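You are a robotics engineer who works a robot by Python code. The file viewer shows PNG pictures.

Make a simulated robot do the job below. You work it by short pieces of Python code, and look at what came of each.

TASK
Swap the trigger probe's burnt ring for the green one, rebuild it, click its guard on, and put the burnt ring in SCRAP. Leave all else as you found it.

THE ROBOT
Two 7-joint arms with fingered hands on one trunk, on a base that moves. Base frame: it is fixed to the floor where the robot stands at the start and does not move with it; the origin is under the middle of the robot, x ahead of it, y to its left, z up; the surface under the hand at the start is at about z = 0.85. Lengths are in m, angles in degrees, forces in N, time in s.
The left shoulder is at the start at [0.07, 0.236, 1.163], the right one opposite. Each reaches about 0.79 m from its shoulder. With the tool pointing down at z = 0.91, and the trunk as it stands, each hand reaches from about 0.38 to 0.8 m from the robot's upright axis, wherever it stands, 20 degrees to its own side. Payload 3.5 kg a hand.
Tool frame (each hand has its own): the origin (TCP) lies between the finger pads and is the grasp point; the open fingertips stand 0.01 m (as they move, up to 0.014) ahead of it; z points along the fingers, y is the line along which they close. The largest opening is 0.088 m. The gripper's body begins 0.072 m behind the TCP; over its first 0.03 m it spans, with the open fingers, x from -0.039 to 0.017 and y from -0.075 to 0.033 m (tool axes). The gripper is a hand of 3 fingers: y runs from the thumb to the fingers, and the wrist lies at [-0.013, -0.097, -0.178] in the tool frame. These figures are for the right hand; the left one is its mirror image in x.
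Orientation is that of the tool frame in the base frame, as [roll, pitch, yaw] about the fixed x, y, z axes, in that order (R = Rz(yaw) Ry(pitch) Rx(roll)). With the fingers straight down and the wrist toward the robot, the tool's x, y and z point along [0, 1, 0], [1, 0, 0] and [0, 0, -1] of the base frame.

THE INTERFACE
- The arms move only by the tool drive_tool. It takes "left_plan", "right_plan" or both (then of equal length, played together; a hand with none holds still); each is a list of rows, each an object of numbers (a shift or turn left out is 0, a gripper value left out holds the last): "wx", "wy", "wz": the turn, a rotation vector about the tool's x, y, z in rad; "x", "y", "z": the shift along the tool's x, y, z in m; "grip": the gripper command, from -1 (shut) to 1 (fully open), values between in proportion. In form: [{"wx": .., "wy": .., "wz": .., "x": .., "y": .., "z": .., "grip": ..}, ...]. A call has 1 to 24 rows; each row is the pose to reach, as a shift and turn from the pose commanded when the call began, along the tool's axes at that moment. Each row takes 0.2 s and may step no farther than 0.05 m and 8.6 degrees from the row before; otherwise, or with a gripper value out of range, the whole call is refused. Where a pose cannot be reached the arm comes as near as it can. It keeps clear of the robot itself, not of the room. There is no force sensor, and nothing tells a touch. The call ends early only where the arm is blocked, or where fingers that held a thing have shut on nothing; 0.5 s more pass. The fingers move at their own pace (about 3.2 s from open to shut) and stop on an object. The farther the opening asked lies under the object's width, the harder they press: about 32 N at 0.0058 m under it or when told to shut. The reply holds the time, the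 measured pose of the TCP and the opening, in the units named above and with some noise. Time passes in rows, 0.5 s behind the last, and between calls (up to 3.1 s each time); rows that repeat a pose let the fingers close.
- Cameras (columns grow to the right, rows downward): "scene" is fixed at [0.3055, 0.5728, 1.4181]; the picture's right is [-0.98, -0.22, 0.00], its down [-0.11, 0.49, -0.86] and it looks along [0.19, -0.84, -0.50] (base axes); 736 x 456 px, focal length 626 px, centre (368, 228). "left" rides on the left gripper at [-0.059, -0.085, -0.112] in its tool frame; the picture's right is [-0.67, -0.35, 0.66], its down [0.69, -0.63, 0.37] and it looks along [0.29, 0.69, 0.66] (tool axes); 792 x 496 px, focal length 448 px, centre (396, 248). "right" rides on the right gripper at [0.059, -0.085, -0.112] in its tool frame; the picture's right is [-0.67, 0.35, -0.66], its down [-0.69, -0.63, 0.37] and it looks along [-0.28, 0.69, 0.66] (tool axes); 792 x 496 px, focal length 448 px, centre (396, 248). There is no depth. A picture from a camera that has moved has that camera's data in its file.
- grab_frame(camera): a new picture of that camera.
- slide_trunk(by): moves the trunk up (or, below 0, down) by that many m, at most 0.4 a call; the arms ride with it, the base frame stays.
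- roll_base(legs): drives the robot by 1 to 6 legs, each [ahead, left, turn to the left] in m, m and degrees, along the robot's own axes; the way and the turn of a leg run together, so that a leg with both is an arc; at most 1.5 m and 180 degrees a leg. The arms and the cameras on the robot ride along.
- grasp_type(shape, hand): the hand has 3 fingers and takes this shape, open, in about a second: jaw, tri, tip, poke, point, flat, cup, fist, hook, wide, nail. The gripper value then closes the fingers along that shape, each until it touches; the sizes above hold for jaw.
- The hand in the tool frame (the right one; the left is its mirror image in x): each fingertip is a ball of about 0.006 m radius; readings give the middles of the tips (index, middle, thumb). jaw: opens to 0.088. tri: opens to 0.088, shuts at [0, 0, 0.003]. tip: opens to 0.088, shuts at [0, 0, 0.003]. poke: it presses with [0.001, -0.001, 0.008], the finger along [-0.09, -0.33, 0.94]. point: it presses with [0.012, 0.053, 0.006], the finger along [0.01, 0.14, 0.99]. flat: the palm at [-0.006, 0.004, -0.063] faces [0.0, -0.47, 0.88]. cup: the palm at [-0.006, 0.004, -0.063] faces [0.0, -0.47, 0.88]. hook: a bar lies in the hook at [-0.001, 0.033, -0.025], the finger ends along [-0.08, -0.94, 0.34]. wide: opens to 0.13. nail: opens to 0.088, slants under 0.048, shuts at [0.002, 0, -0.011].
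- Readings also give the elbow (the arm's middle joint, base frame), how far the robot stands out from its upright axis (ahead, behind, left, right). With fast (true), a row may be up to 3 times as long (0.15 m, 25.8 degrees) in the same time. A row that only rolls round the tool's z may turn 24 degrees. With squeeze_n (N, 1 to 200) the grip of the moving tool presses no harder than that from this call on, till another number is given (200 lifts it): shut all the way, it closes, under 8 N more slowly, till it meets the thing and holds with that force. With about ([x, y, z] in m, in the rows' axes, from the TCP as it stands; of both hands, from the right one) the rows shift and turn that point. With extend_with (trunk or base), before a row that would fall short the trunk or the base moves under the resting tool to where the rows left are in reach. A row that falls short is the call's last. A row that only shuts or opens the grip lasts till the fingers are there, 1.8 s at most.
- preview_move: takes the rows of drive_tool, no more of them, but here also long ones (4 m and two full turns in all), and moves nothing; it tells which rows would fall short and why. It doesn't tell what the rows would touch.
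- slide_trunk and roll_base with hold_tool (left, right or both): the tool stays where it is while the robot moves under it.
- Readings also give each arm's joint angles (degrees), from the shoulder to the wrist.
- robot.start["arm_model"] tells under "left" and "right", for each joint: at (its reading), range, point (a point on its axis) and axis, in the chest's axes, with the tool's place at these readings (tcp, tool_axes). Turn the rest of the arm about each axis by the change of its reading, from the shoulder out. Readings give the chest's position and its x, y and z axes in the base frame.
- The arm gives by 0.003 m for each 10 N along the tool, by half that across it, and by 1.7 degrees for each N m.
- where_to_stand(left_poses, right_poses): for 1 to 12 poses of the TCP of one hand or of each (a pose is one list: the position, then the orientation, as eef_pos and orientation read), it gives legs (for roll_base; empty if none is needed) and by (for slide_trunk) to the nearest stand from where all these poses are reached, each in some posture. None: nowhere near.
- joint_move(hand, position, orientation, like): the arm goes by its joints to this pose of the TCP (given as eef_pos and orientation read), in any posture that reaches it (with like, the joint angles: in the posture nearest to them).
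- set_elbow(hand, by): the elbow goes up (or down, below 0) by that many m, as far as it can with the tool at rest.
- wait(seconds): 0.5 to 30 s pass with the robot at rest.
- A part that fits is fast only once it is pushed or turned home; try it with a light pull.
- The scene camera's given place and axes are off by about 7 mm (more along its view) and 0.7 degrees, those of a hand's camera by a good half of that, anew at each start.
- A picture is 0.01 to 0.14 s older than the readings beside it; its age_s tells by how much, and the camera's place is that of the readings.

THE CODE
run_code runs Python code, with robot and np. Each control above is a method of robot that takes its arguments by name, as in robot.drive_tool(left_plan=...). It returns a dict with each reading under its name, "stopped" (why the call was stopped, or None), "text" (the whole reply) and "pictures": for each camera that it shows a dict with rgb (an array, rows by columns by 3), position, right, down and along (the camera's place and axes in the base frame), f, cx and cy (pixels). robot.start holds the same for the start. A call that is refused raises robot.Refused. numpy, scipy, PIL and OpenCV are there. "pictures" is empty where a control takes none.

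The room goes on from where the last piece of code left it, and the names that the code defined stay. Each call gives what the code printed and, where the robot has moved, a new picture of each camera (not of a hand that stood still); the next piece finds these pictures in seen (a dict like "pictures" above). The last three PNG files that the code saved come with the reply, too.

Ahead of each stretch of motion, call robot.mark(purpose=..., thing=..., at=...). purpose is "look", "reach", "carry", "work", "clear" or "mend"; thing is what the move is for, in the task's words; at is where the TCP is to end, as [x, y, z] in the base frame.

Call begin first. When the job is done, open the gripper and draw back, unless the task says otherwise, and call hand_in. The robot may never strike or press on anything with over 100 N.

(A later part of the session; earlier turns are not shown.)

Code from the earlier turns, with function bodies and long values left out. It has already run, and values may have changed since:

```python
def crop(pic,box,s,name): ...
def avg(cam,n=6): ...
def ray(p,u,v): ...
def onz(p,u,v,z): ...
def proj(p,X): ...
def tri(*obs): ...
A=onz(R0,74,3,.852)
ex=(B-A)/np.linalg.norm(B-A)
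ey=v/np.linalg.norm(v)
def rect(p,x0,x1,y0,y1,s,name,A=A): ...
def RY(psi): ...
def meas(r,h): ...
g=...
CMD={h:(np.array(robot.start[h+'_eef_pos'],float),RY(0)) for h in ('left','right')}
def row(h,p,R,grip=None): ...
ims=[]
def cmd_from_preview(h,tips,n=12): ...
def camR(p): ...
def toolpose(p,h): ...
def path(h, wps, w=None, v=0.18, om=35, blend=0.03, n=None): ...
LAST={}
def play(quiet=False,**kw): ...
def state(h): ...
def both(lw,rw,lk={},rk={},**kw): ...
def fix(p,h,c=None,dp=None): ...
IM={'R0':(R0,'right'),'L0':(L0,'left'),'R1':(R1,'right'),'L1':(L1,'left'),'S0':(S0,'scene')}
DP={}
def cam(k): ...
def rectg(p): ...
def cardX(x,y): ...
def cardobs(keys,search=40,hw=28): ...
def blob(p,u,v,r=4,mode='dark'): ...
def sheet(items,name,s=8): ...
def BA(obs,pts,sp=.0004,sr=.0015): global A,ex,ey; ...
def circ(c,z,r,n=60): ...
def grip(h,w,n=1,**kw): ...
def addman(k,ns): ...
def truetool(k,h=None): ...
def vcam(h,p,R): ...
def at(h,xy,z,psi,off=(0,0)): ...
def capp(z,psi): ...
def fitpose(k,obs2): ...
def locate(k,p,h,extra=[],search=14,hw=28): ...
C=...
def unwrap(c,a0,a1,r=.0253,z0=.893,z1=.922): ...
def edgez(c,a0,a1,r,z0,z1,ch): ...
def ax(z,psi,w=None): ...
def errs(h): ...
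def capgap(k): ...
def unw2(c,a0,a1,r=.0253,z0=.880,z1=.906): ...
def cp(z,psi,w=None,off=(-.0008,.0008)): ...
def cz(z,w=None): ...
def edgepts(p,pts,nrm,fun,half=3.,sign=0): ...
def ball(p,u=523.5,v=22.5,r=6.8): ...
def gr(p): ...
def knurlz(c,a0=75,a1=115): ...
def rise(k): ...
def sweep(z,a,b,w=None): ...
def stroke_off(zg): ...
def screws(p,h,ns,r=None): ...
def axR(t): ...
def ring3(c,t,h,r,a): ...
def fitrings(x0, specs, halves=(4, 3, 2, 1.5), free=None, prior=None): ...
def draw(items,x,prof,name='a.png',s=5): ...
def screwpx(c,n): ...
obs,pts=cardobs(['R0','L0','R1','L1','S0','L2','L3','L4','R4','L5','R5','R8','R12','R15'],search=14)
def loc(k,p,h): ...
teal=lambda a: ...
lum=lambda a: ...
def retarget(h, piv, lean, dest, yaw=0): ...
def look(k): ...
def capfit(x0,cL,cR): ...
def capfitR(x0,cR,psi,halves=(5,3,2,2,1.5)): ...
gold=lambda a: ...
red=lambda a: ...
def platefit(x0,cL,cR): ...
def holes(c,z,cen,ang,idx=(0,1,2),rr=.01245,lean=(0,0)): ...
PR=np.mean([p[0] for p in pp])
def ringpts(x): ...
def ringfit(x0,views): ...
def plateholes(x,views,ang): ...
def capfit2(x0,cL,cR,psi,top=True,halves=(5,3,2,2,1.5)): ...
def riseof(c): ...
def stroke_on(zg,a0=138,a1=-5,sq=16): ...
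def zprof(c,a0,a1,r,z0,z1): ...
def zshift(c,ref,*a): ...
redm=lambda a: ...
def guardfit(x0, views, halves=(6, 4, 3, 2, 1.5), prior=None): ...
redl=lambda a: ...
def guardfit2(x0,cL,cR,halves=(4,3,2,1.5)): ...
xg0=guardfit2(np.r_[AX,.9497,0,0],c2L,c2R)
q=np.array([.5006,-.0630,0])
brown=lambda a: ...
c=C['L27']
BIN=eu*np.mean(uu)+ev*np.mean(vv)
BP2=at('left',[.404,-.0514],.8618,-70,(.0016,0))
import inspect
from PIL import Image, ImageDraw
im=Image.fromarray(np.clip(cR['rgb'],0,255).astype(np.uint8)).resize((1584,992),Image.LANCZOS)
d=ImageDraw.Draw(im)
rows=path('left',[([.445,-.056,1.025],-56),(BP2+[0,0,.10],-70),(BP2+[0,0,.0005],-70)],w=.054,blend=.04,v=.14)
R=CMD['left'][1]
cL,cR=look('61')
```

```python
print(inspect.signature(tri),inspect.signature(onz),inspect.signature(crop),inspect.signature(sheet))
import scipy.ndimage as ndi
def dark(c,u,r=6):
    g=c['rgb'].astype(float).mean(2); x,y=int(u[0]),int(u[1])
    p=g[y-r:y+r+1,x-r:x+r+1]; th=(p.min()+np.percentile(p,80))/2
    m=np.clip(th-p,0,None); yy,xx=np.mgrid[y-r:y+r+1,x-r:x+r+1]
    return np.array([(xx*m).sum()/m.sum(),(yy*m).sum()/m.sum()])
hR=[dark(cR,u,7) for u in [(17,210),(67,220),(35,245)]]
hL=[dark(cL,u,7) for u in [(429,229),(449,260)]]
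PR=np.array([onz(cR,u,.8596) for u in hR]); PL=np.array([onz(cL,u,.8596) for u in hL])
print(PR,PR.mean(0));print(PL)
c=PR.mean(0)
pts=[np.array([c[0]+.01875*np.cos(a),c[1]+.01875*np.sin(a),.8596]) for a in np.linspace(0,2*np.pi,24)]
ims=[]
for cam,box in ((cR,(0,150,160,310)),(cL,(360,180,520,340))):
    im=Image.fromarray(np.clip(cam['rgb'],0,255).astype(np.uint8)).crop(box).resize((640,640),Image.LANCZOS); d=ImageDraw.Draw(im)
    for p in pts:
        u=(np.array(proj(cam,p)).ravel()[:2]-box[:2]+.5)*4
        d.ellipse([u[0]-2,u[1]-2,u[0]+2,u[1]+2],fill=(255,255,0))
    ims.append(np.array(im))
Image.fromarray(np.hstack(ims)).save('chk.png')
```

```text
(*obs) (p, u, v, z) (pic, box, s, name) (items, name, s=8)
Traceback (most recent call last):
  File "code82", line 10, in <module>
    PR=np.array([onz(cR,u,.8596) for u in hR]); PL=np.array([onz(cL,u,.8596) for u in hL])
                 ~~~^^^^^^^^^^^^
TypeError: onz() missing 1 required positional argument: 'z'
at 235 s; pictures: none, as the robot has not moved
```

```python
PR=np.array([onz(cR,*u,.8596) for u in hR]); PL=np.array([onz(cL,*u,.8596) for u in hL])
print(PR,PR.mean(0));print(PL)
c=PR.mean(0)
pts=[np.array([c[0]+.01875*np.cos(a),c[1]+.01875*np.sin(a),.8596]) for a in np.linspace(0,2*np.pi,24)]
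ims=[]
for cam,box in ((cR,(0,150,160,310)),(cL,(360,180,520,340))):
    im=Image.fromarray(np.clip(cam['rgb'],0,255).astype(np.uint8)).crop(box).resize((640,640),Image.LANCZOS); d=ImageDraw.Draw(im)
    for p in pts:
        u=(np.array(proj(cam,p)).ravel()[:2]-box[:2]+.5)*4
        d.ellipse([u[0]-2,u[1]-2,u[0]+2,u[1]+2],fill=(255,255,0))
    ims.append(np.array(im))
Image.fromarray(np.hstack(ims)).save('chk.png')
BP3=at('left',c[:2],.8622,-70,(.0016,0)); print(BP3)
# stand corners
for u in [(163,102),(121,210),(263,254)]: print(onz(cR,*u,.858))
rows=path('left',[(BP3+[0,0,.024],-70),(BP3,-70)],w=.062,v=.06,blend=.008)
print(robot.preview_move(left_plan=[row('left',p,R) for p,R,w in rows])['text'][:600])
```

```text
[[ 0.3984 -0.0913  0.8596]
 [ 0.4196 -0.0949  0.8596]
 [ 0.4059 -0.1115  0.8596]] [ 0.408  -0.0993  0.8596]
[[ 0.4068 -0.1118  0.8596]
 [ 0.3992 -0.0915  0.8596]]
[ 0.4065 -0.0998  0.8622]
[0.4756 0.0001 0.858 ]
[ 0.4459 -0.0864  0.858 ]
[ 0.5327 -0.1119  0.858 ]
every row is in reach
left fingertips at the last pose, as now bent (base frame): [[0.413, -0.133, 0.859], [0.426, -0.128, 0.858], [0.395, -0.068, 0.86]]
at 235 s; pictures: scene, chk.png
```

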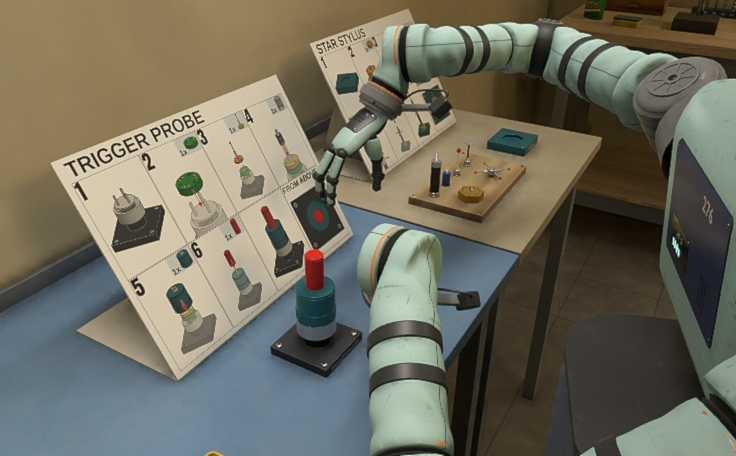

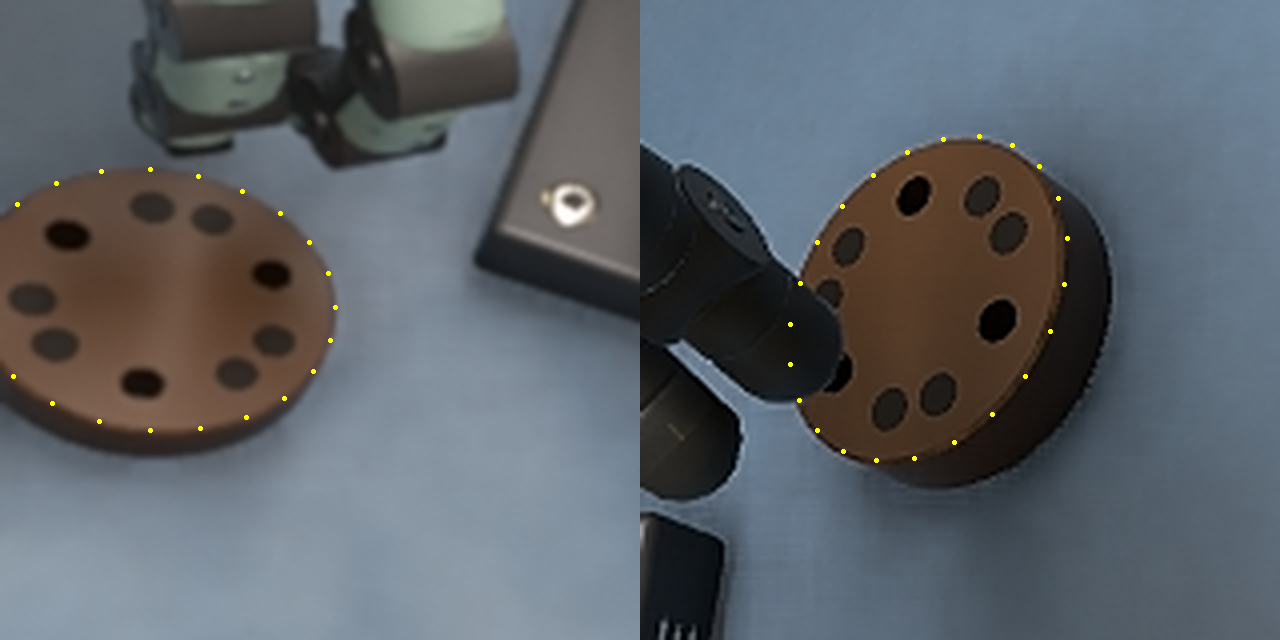

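```python
BP3=at('left',[.4083,-.0994],.8622,-70,(.0016,0))
robot.mark(purpose='mend',thing='burnt ring',at=[float(v) for v in BP3])
rows=path('left',[(BP3+[0,0,.025],-70),(BP3+[0,0,.012],-70)],w=.060,v=.08,blend=.012)
r=play(left=rows)
cR=loc('R62',avg('right'),'right')
h2=dark(cR,np.array(proj(cR,PR[2])).ravel(),7); q=onz(cR,*h2,.8596)
g=cR['rgb'].astype(float).mean(2)[int(round(h2[1])),int(round(h2[0]))]
print(q-PR[2],g)
Image.fromarray(np.clip(cR['rgb'],0,255).astype(np.uint8)).save('chk.png')
```

```text
left t 236.9 cmd [ 0.4068 -0.0999  0.8742] cam-err mm [ 0.2 -0.5 -0.2] read-err [-0.3  0.7  0.3] rot [ 0.13 -0.08 -0.01] w 0.0579 
   tips [[-0.0053, 0.0353, 0.0031], [0.0101, 0.0353, 0.0033], [-0.0002, -0.0354, 0.0017]] J [55.3, 16.3, -51.2, 103.1, 72.3, -88.7, 33.5]
Traceback (most recent call last):
  File "code84", line 5, in <module>
    cR=loc('R62',avg('right'),'right')
  File "code34", line 28, in loc
    C[k]=locate(k,p,h,extra=[e for e in ex_ if e[1] is not None]); return C[k]
         ~~~~~~^^^^^^^^^^^^^^^^^^^^^^^^^^^^^^^^^^^^^^^^^^^^^^^^^^
  File "code17", line 14, in locate
    G=rectg(cam(k));o2=list(extra)
            ~~~^^^
TypeError: 'dict' object is not callable
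at 237 s; pictures: scene, left
```

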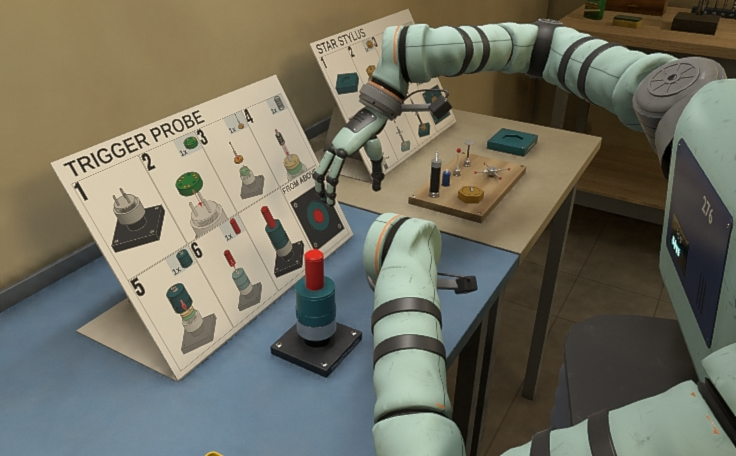

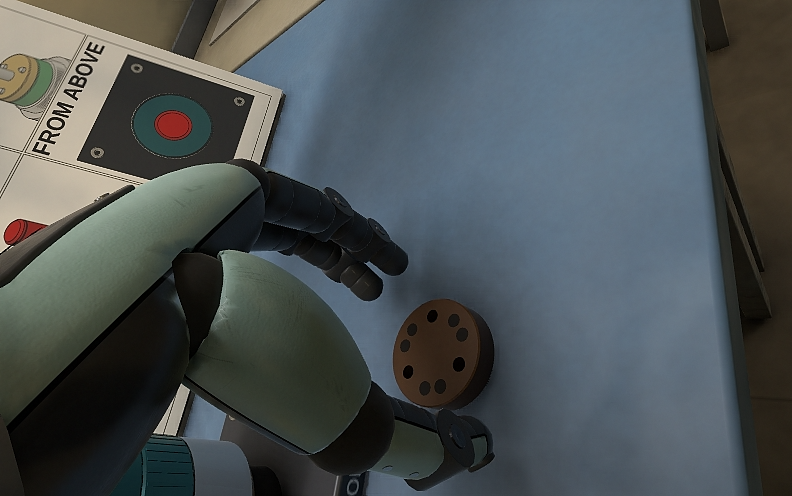

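```python
def cam(k): return fix(*IM[k],dp=DP.get(k))
cL,cR=look('62')
ctr=np.mean([onz(cL,*dark(cL,u_,8),.8596) for u_ in [(432,316),(459,364),(408,372)]],0); print(ctr)
if np.linalg.norm(ctr[:2]-[.4083,-.0994])<.003:
    R=RY(-70); B=BP3-[0,0,.0004]
    robot.mark(purpose='reach',thing='burnt ring',at=[float(v) for v in B])
    r=play(left=[(B+[0,0,.008],R,.058),(B+[0,0,.003],R,.054),(B,R,.050),(B,R,0.0)],squeeze_n=10)
    if .027<r['left_gripper_width']<.039:
        robot.mark(purpose='carry',thing='burnt ring',at=[float(v) for v in B+[0,0,.03]])
        r=play(left=[(B+[0,0,dz],R,0.0) for dz in (.003,.010,.020,.030)])
```

```text
L62 n 6 res 0.09 tool [ 0.4068 -0.1012  0.8738]
R62 n 158 res 0.08 tool [ 0.4851 -0.2046  1.0152]
[ 0.4088 -0.0999  0.8596]
left t 239.3 cmd [ 0.4068 -0.0999  0.8618] cam-err mm [-0.8 -0.6 -0.7] read-err [-0.1  0.4  0.2] rot [ 0.03 -0.04  0.06] w 0.0332 
   tips [[-0.0049, 0.0214, 0.0021], [0.0094, 0.0216, 0.0026], [0.0, -0.0229, 0.0018]] J [53.6, 15.7, -51.1, 102.2, 70.6, -87.7, 31.5]
left t 240.5 cmd [ 0.4068 -0.0999  0.8918] cam-err mm [-0.3  0.2  0.1] read-err [-0.1  0.3 -0.2] rot [ 0.05 -0.03  0.03] w 0.0313 
   tips [[-0.0049, 0.0214, 0.0021], [0.01, 0.0207, 0.0032], [0.0, -0.0229, 0.0018]] J [57.0, 16.5, -49.9, 104.5, 74.9, -91.5, 35.6]
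at 241 s; pictures: scene, left
```

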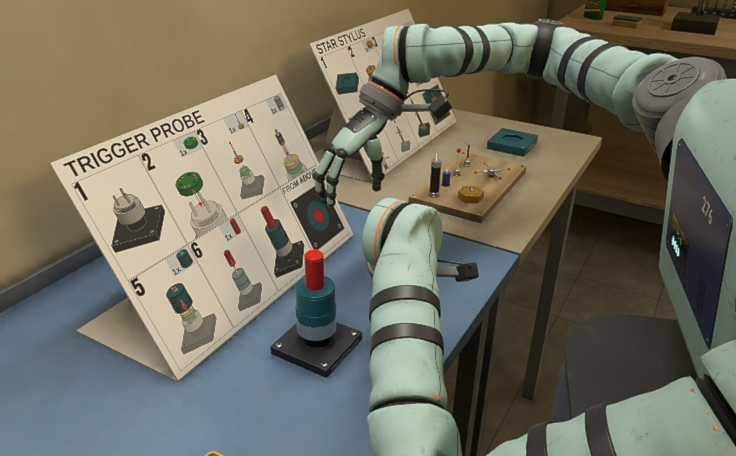

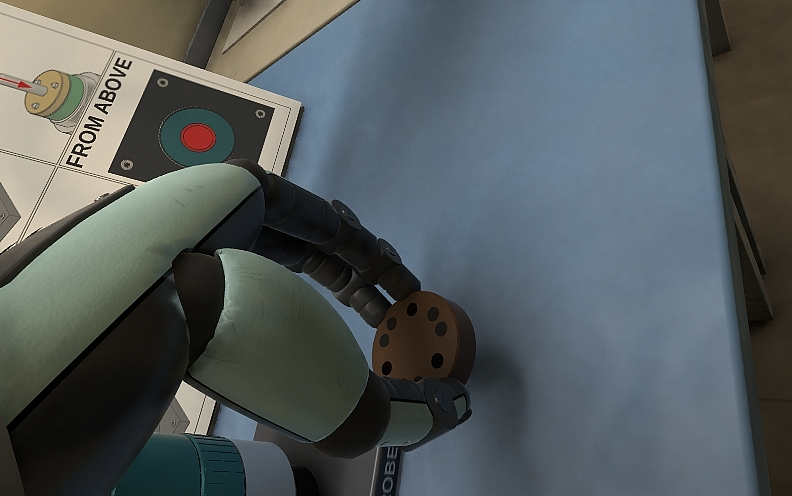

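```python
for a_,b_ in ((0,0),(.43,0),(0,.31),(.43,.31)): print(np.round(A+a_*ex+b_*ey,3))
BB=at('left',BIN,.915,-70,(.0016,0))
rows=path('left',[([.408,.04,.945],-70),(BB+[0,0,.025],-70),(BB,-70)],v=.17,blend=.05)
for p_,R_,w_ in rows: print(np.round(p_,3))
print(robot.preview_move(left_plan=[row('left',p_,R_) for p_,R_,w_ in rows])['text'][:600])
```

```text
[0.648 0.038 0.852]
[ 0.512 -0.37   0.854]
[ 0.796 -0.01   1.12 ]
[ 0.66  -0.418  1.122]
[ 0.407 -0.089  0.896]
[ 0.407 -0.067  0.904]
[ 0.407 -0.037  0.916]
[ 0.408 -0.006  0.927]
[0.411 0.023 0.937]
[0.419 0.052 0.942]
[0.434 0.08  0.944]
[0.451 0.107 0.943]
[0.469 0.134 0.942]
[0.486 0.161 0.942]
[0.505 0.191 0.941]
[0.523 0.219 0.935]
[0.527 0.224 0.926]
[0.527 0.224 0.915]
every row is in reach
left fingertips at the last pose, as now bent (base frame): [[0.529, 0.203, 0.912], [0.543, 0.208, 0.912], [0.519, 0.246, 0.913]]
at 241 s; pictures: scene
```

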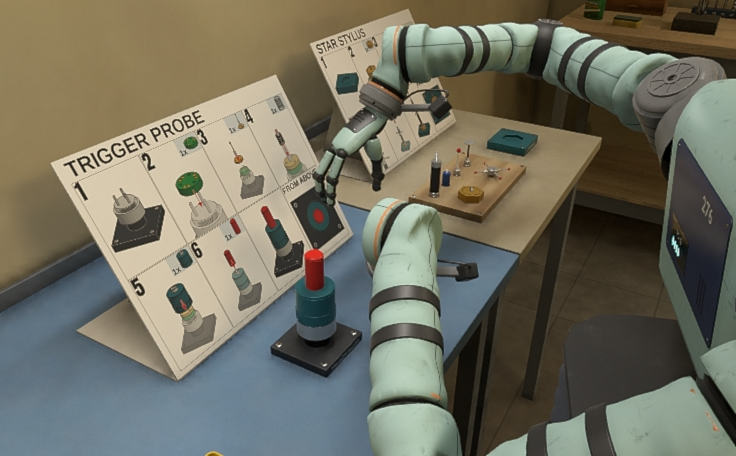

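```python
robot.mark(purpose='carry',thing='burnt ring',at=[float(BB[0]),float(BB[1]),0.865])
r=play(left=rows)
```

```text
left t 244.3 cmd [0.5267 0.2242 0.915 ] cam-err mm [ 0.5 -0.5  0.2] read-err [1.2 0.3 0.3] rot [ 0.04 -0.09  0.01] w 0.0313 
   tips [[-0.0049, 0.0214, 0.0021], [0.01, 0.0207, 0.0032], [0.0, -0.0229, 0.0018]] J [45.1, 49.6, -21.0, 91.8, 112.0, -95.4, -10.0]
at 244 s; pictures: scene, left
```

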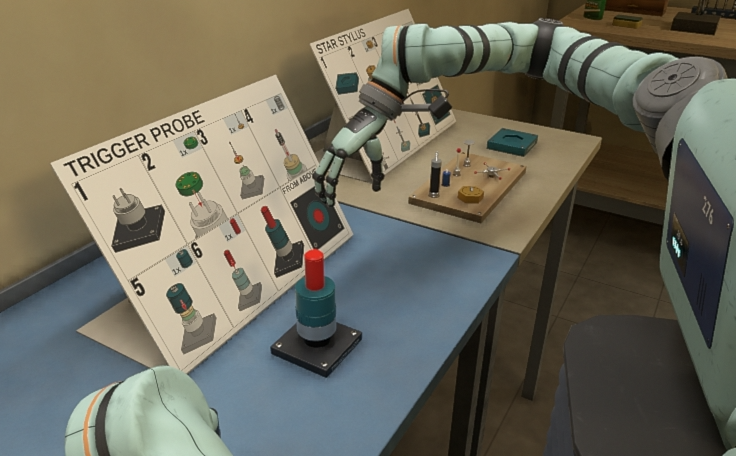

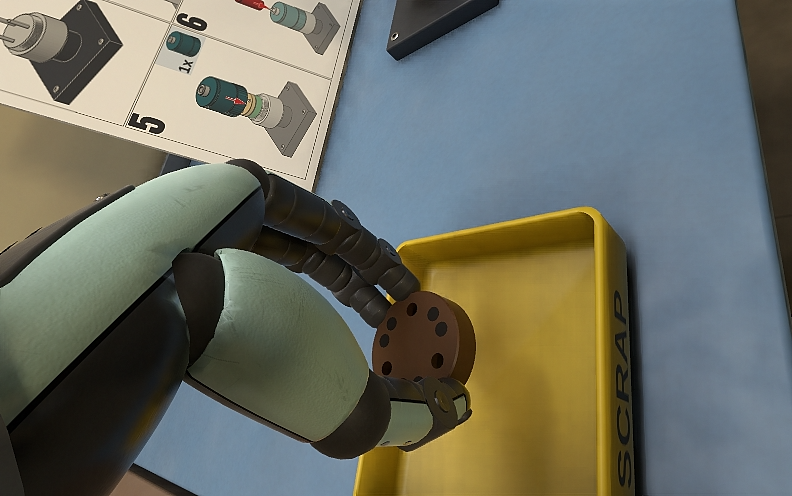

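```python
cL,cR=look('63')
for u_ in [(403,247),(592,209),(603,490),(360,490)]: print(np.round(onz(cL,*u_,.880),4))
for z_ in (.851,.853,.855): print(z_,np.round(onz(cL,588,243,z_),4),np.round(onz(cL,425,268,z_),4))
```

```text
L63 n 85 res 0.13 tool [0.5271 0.2228 0.9153]
R63 n 161 res 0.08 tool [ 0.4851 -0.2039  1.0154]
[0.5519 0.1592 0.88  ]
[0.4667 0.1868 0.88  ]
[0.4929 0.2721 0.88  ]
[0.588  0.2594 0.88  ]
0.851 [0.4779 0.1823 0.851 ] [0.5604 0.1556 0.851 ]
0.853 [0.4775 0.1835 0.853 ] [0.5591 0.157  0.853 ]
0.855 [0.4771 0.1846 0.855 ] [0.5577 0.1584 0.855 ]
at 244 s; pictures: none, as the robot has not moved
```

```python
R=RY(-70); xy=[.5267,.2250]
robot.mark(purpose='carry',thing='burnt ring',at=[*xy,0.8655])
r=play(left=[(np.array([*xy,z]),R,0.0) for z in (.909,.897,.884,.874,.868,.8655)])
```

```text
left t 245.8 cmd [0.5267 0.225  0.8655] cam-err mm [0.8 0.4 0.4] read-err [-0.3 -0.8 -1.1] rot [-0.02 -0.05  0.07] w 0.0312 
   tips [[-0.0049, 0.0214, 0.0021], [0.01, 0.0207, 0.0032], [0.0, -0.0229, 0.0018]] J [41.0, 46.1, -21.3, 88.7, 106.8, -91.3, -16.4]
at 246 s; pictures: scene, left
```

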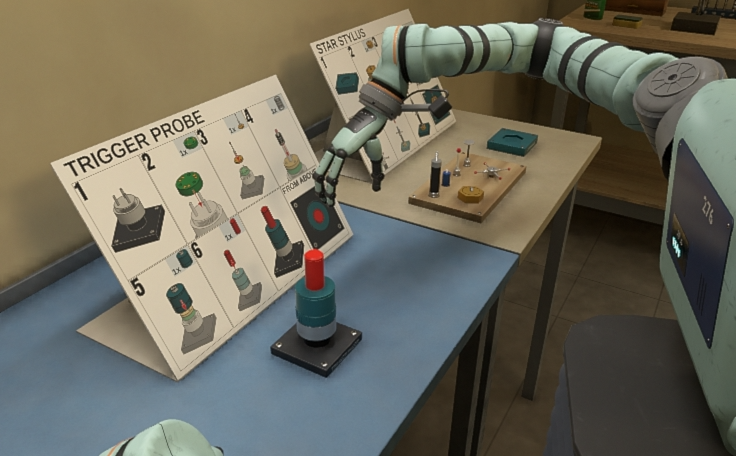

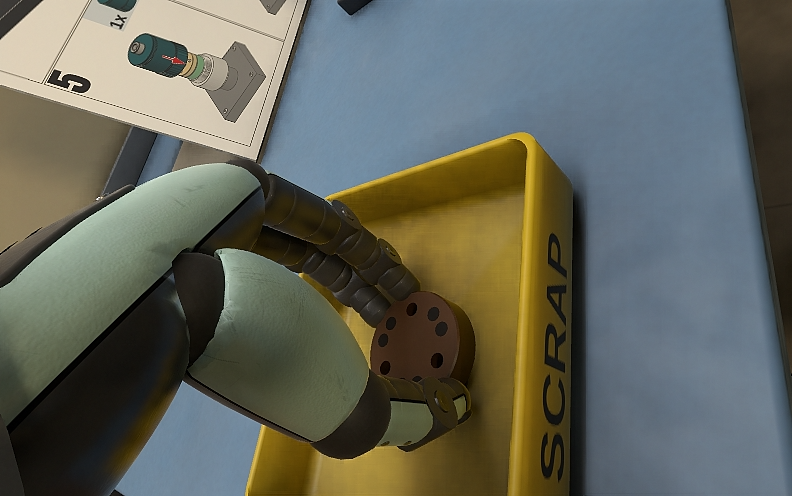

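```python
end=[.495,.235,1.0]
robot.mark(purpose='clear',thing='burnt ring',at=end)
P0=np.array([*xy,.8655])
rows=[(P0,R,.047)]
for pz,w_ in (([*xy,.870],.047),([*xy,.881],.047),([*xy,.898],.047),([.526,.225,.919],.052),([.521,.227,.942],.060),([.513,.229,.963],.068),([.505,.232,.981],.076),([.498,.234,.994],.082),(end,.088)):
    rows.append((np.array(pz),R,w_))
r=play(left=rows)
cL,cR=look('64')
print(guardfit2(xg0,C['L59'],cR))
Image.fromarray(np.clip(cR['rgb'],0,255).astype(np.uint8)).resize((1584,992),Image.LANCZOS).save('chk.png')
s0=robot.start['pictures']['scene']['rgb']; s1=robot.grab_frame(camera='scene')['pictures']['scene']['rgb']
Image.fromarray(np.vstack([s0,s1])).resize((1104,1368),Image.LANCZOS).save('cmp.png')
```

```text
left t 249.1 cmd [0.495 0.235 1.   ] cam-err mm [ 1.5 -1.7 -1. ] read-err [0.7 0.6 0.4] rot [-0.01 -0.14 -0.02] w 0.0812 
   tips [[-0.005, 0.0493, 0.0021], [0.0089, 0.0503, 0.0034], [0.0002, -0.0502, 0.0004]] J [49.0, 60.2, -19.3, 101.5, 123.8, -99.4, 0.6]
L64 n 199 res 0.08 tool [0.4953 0.2334 0.9993]
R64 n 161 res 0.09 tool [ 0.4851 -0.2038  1.0153]
fit [ 0.5014 -0.0597  0.9511] lean deg [0.4 0. ] res 0.18
[ 0.5014 -0.0597  0.9511  0.0075  0.0009]
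at 252 s; pictures: scene, left, chk.png, cmp.png
```

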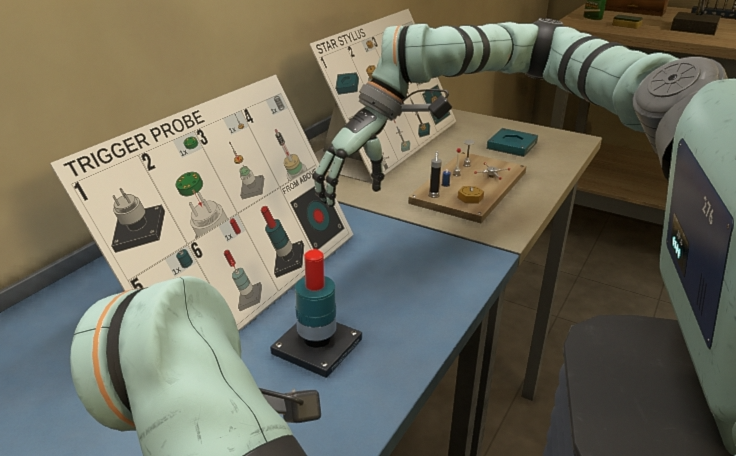

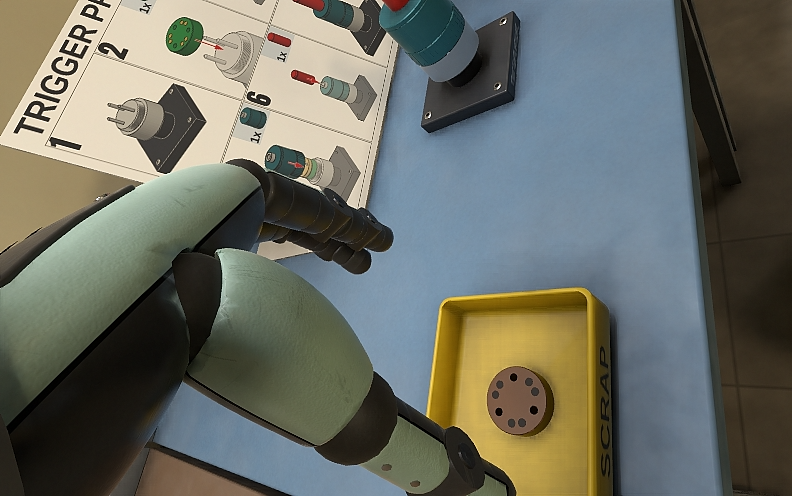

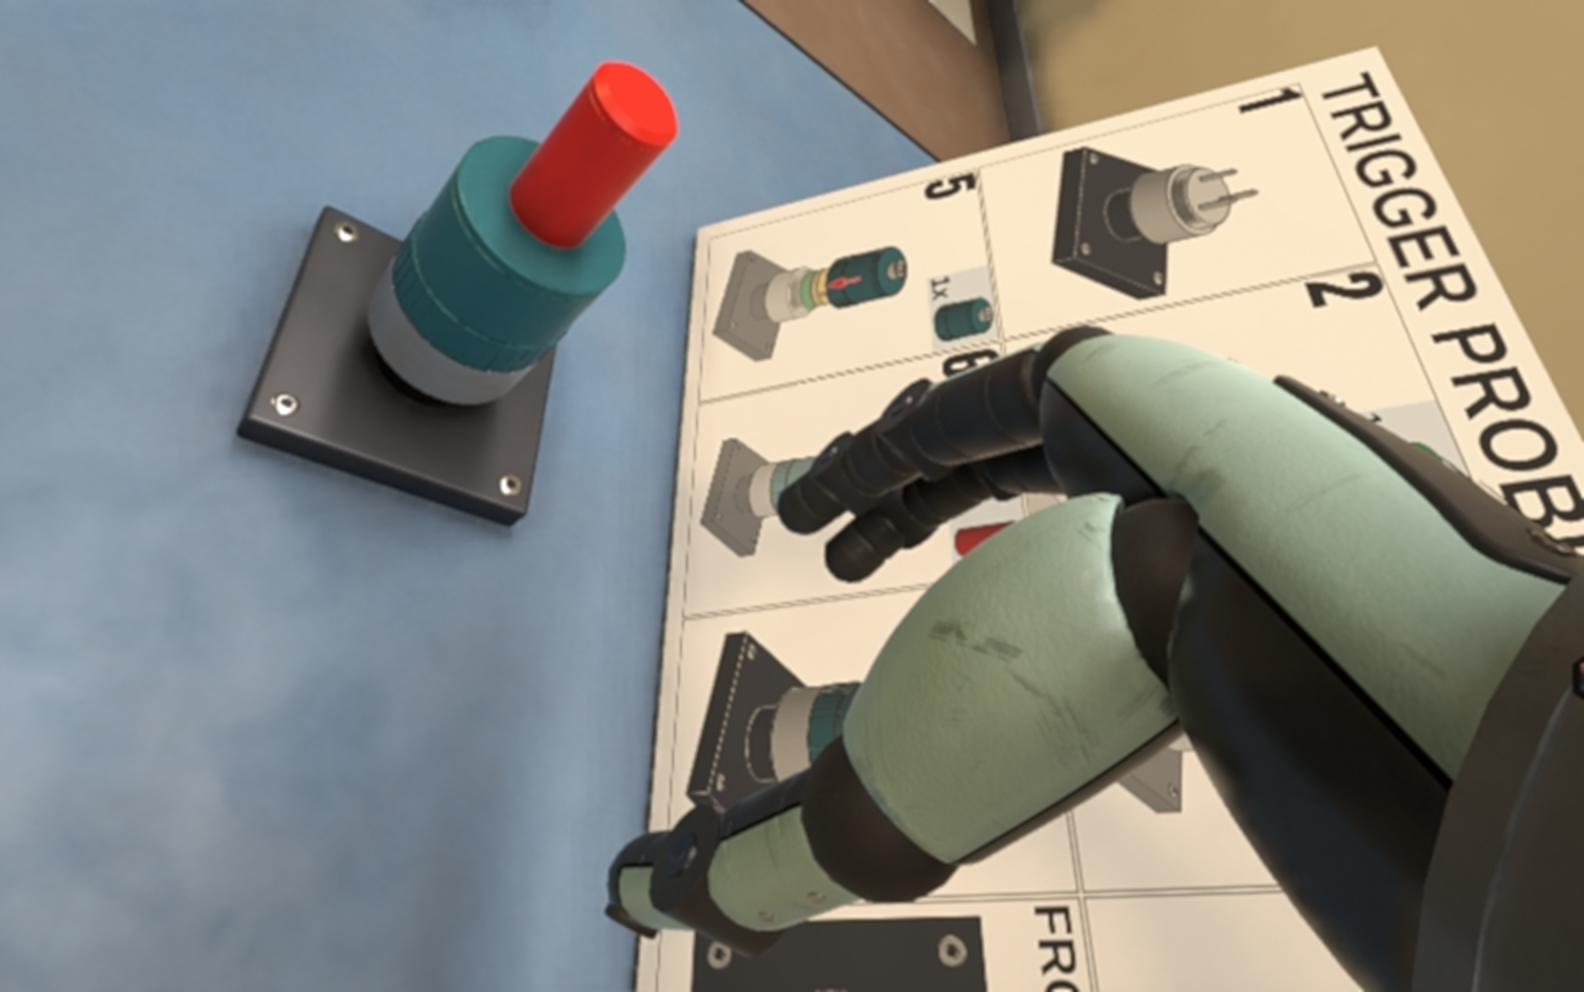

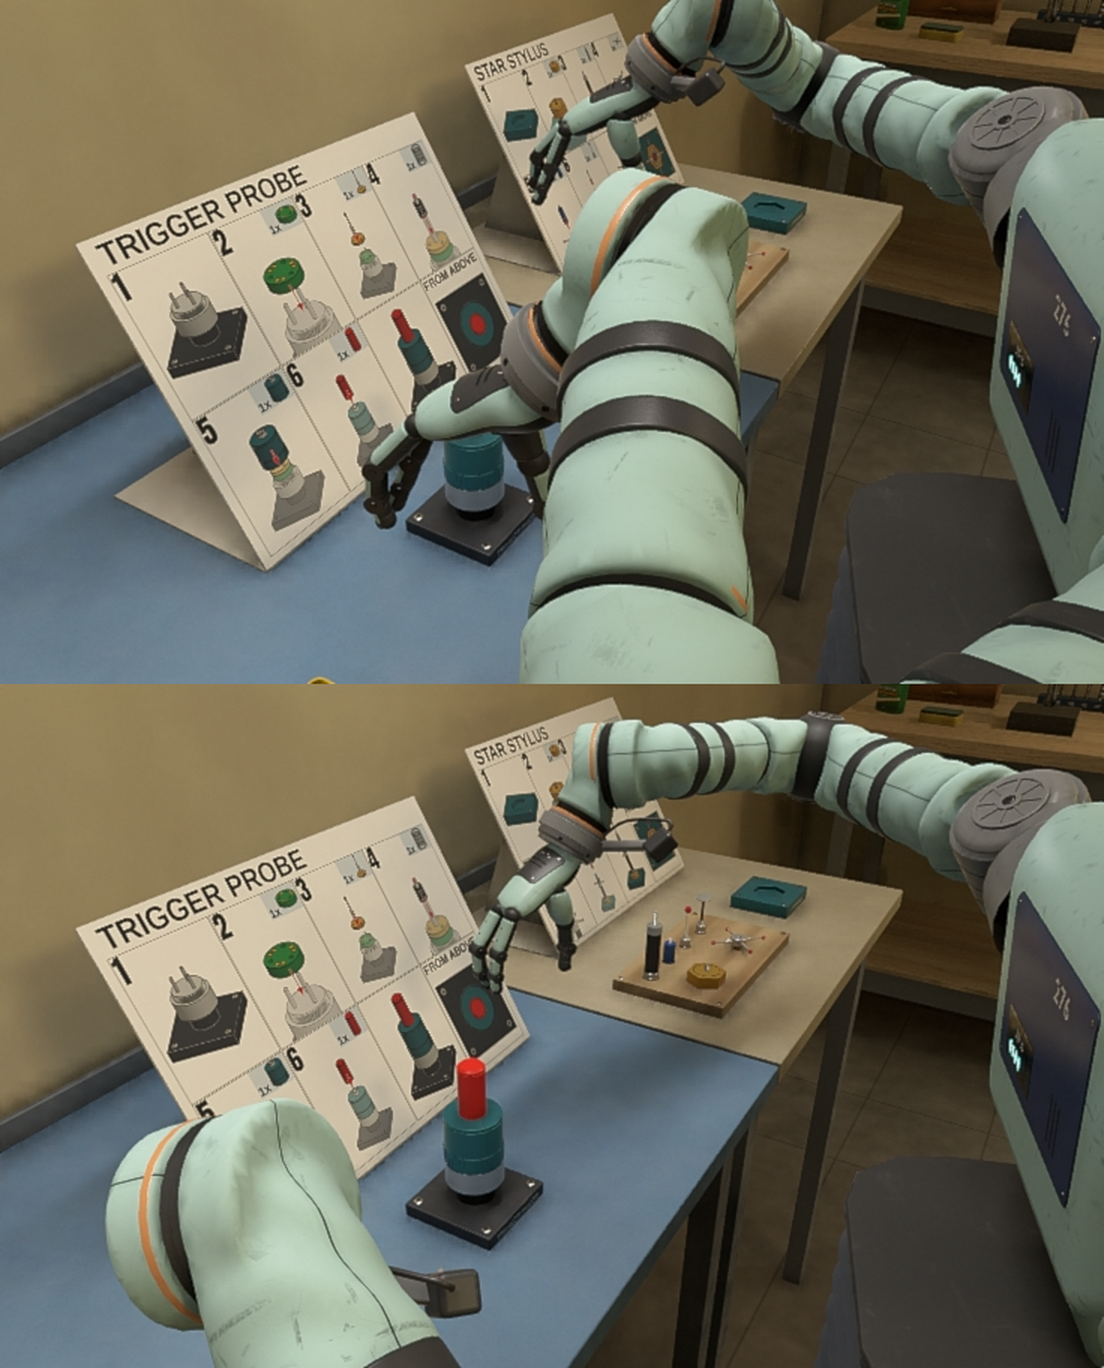

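Request:
hand_in()

```text
Handed in.
```

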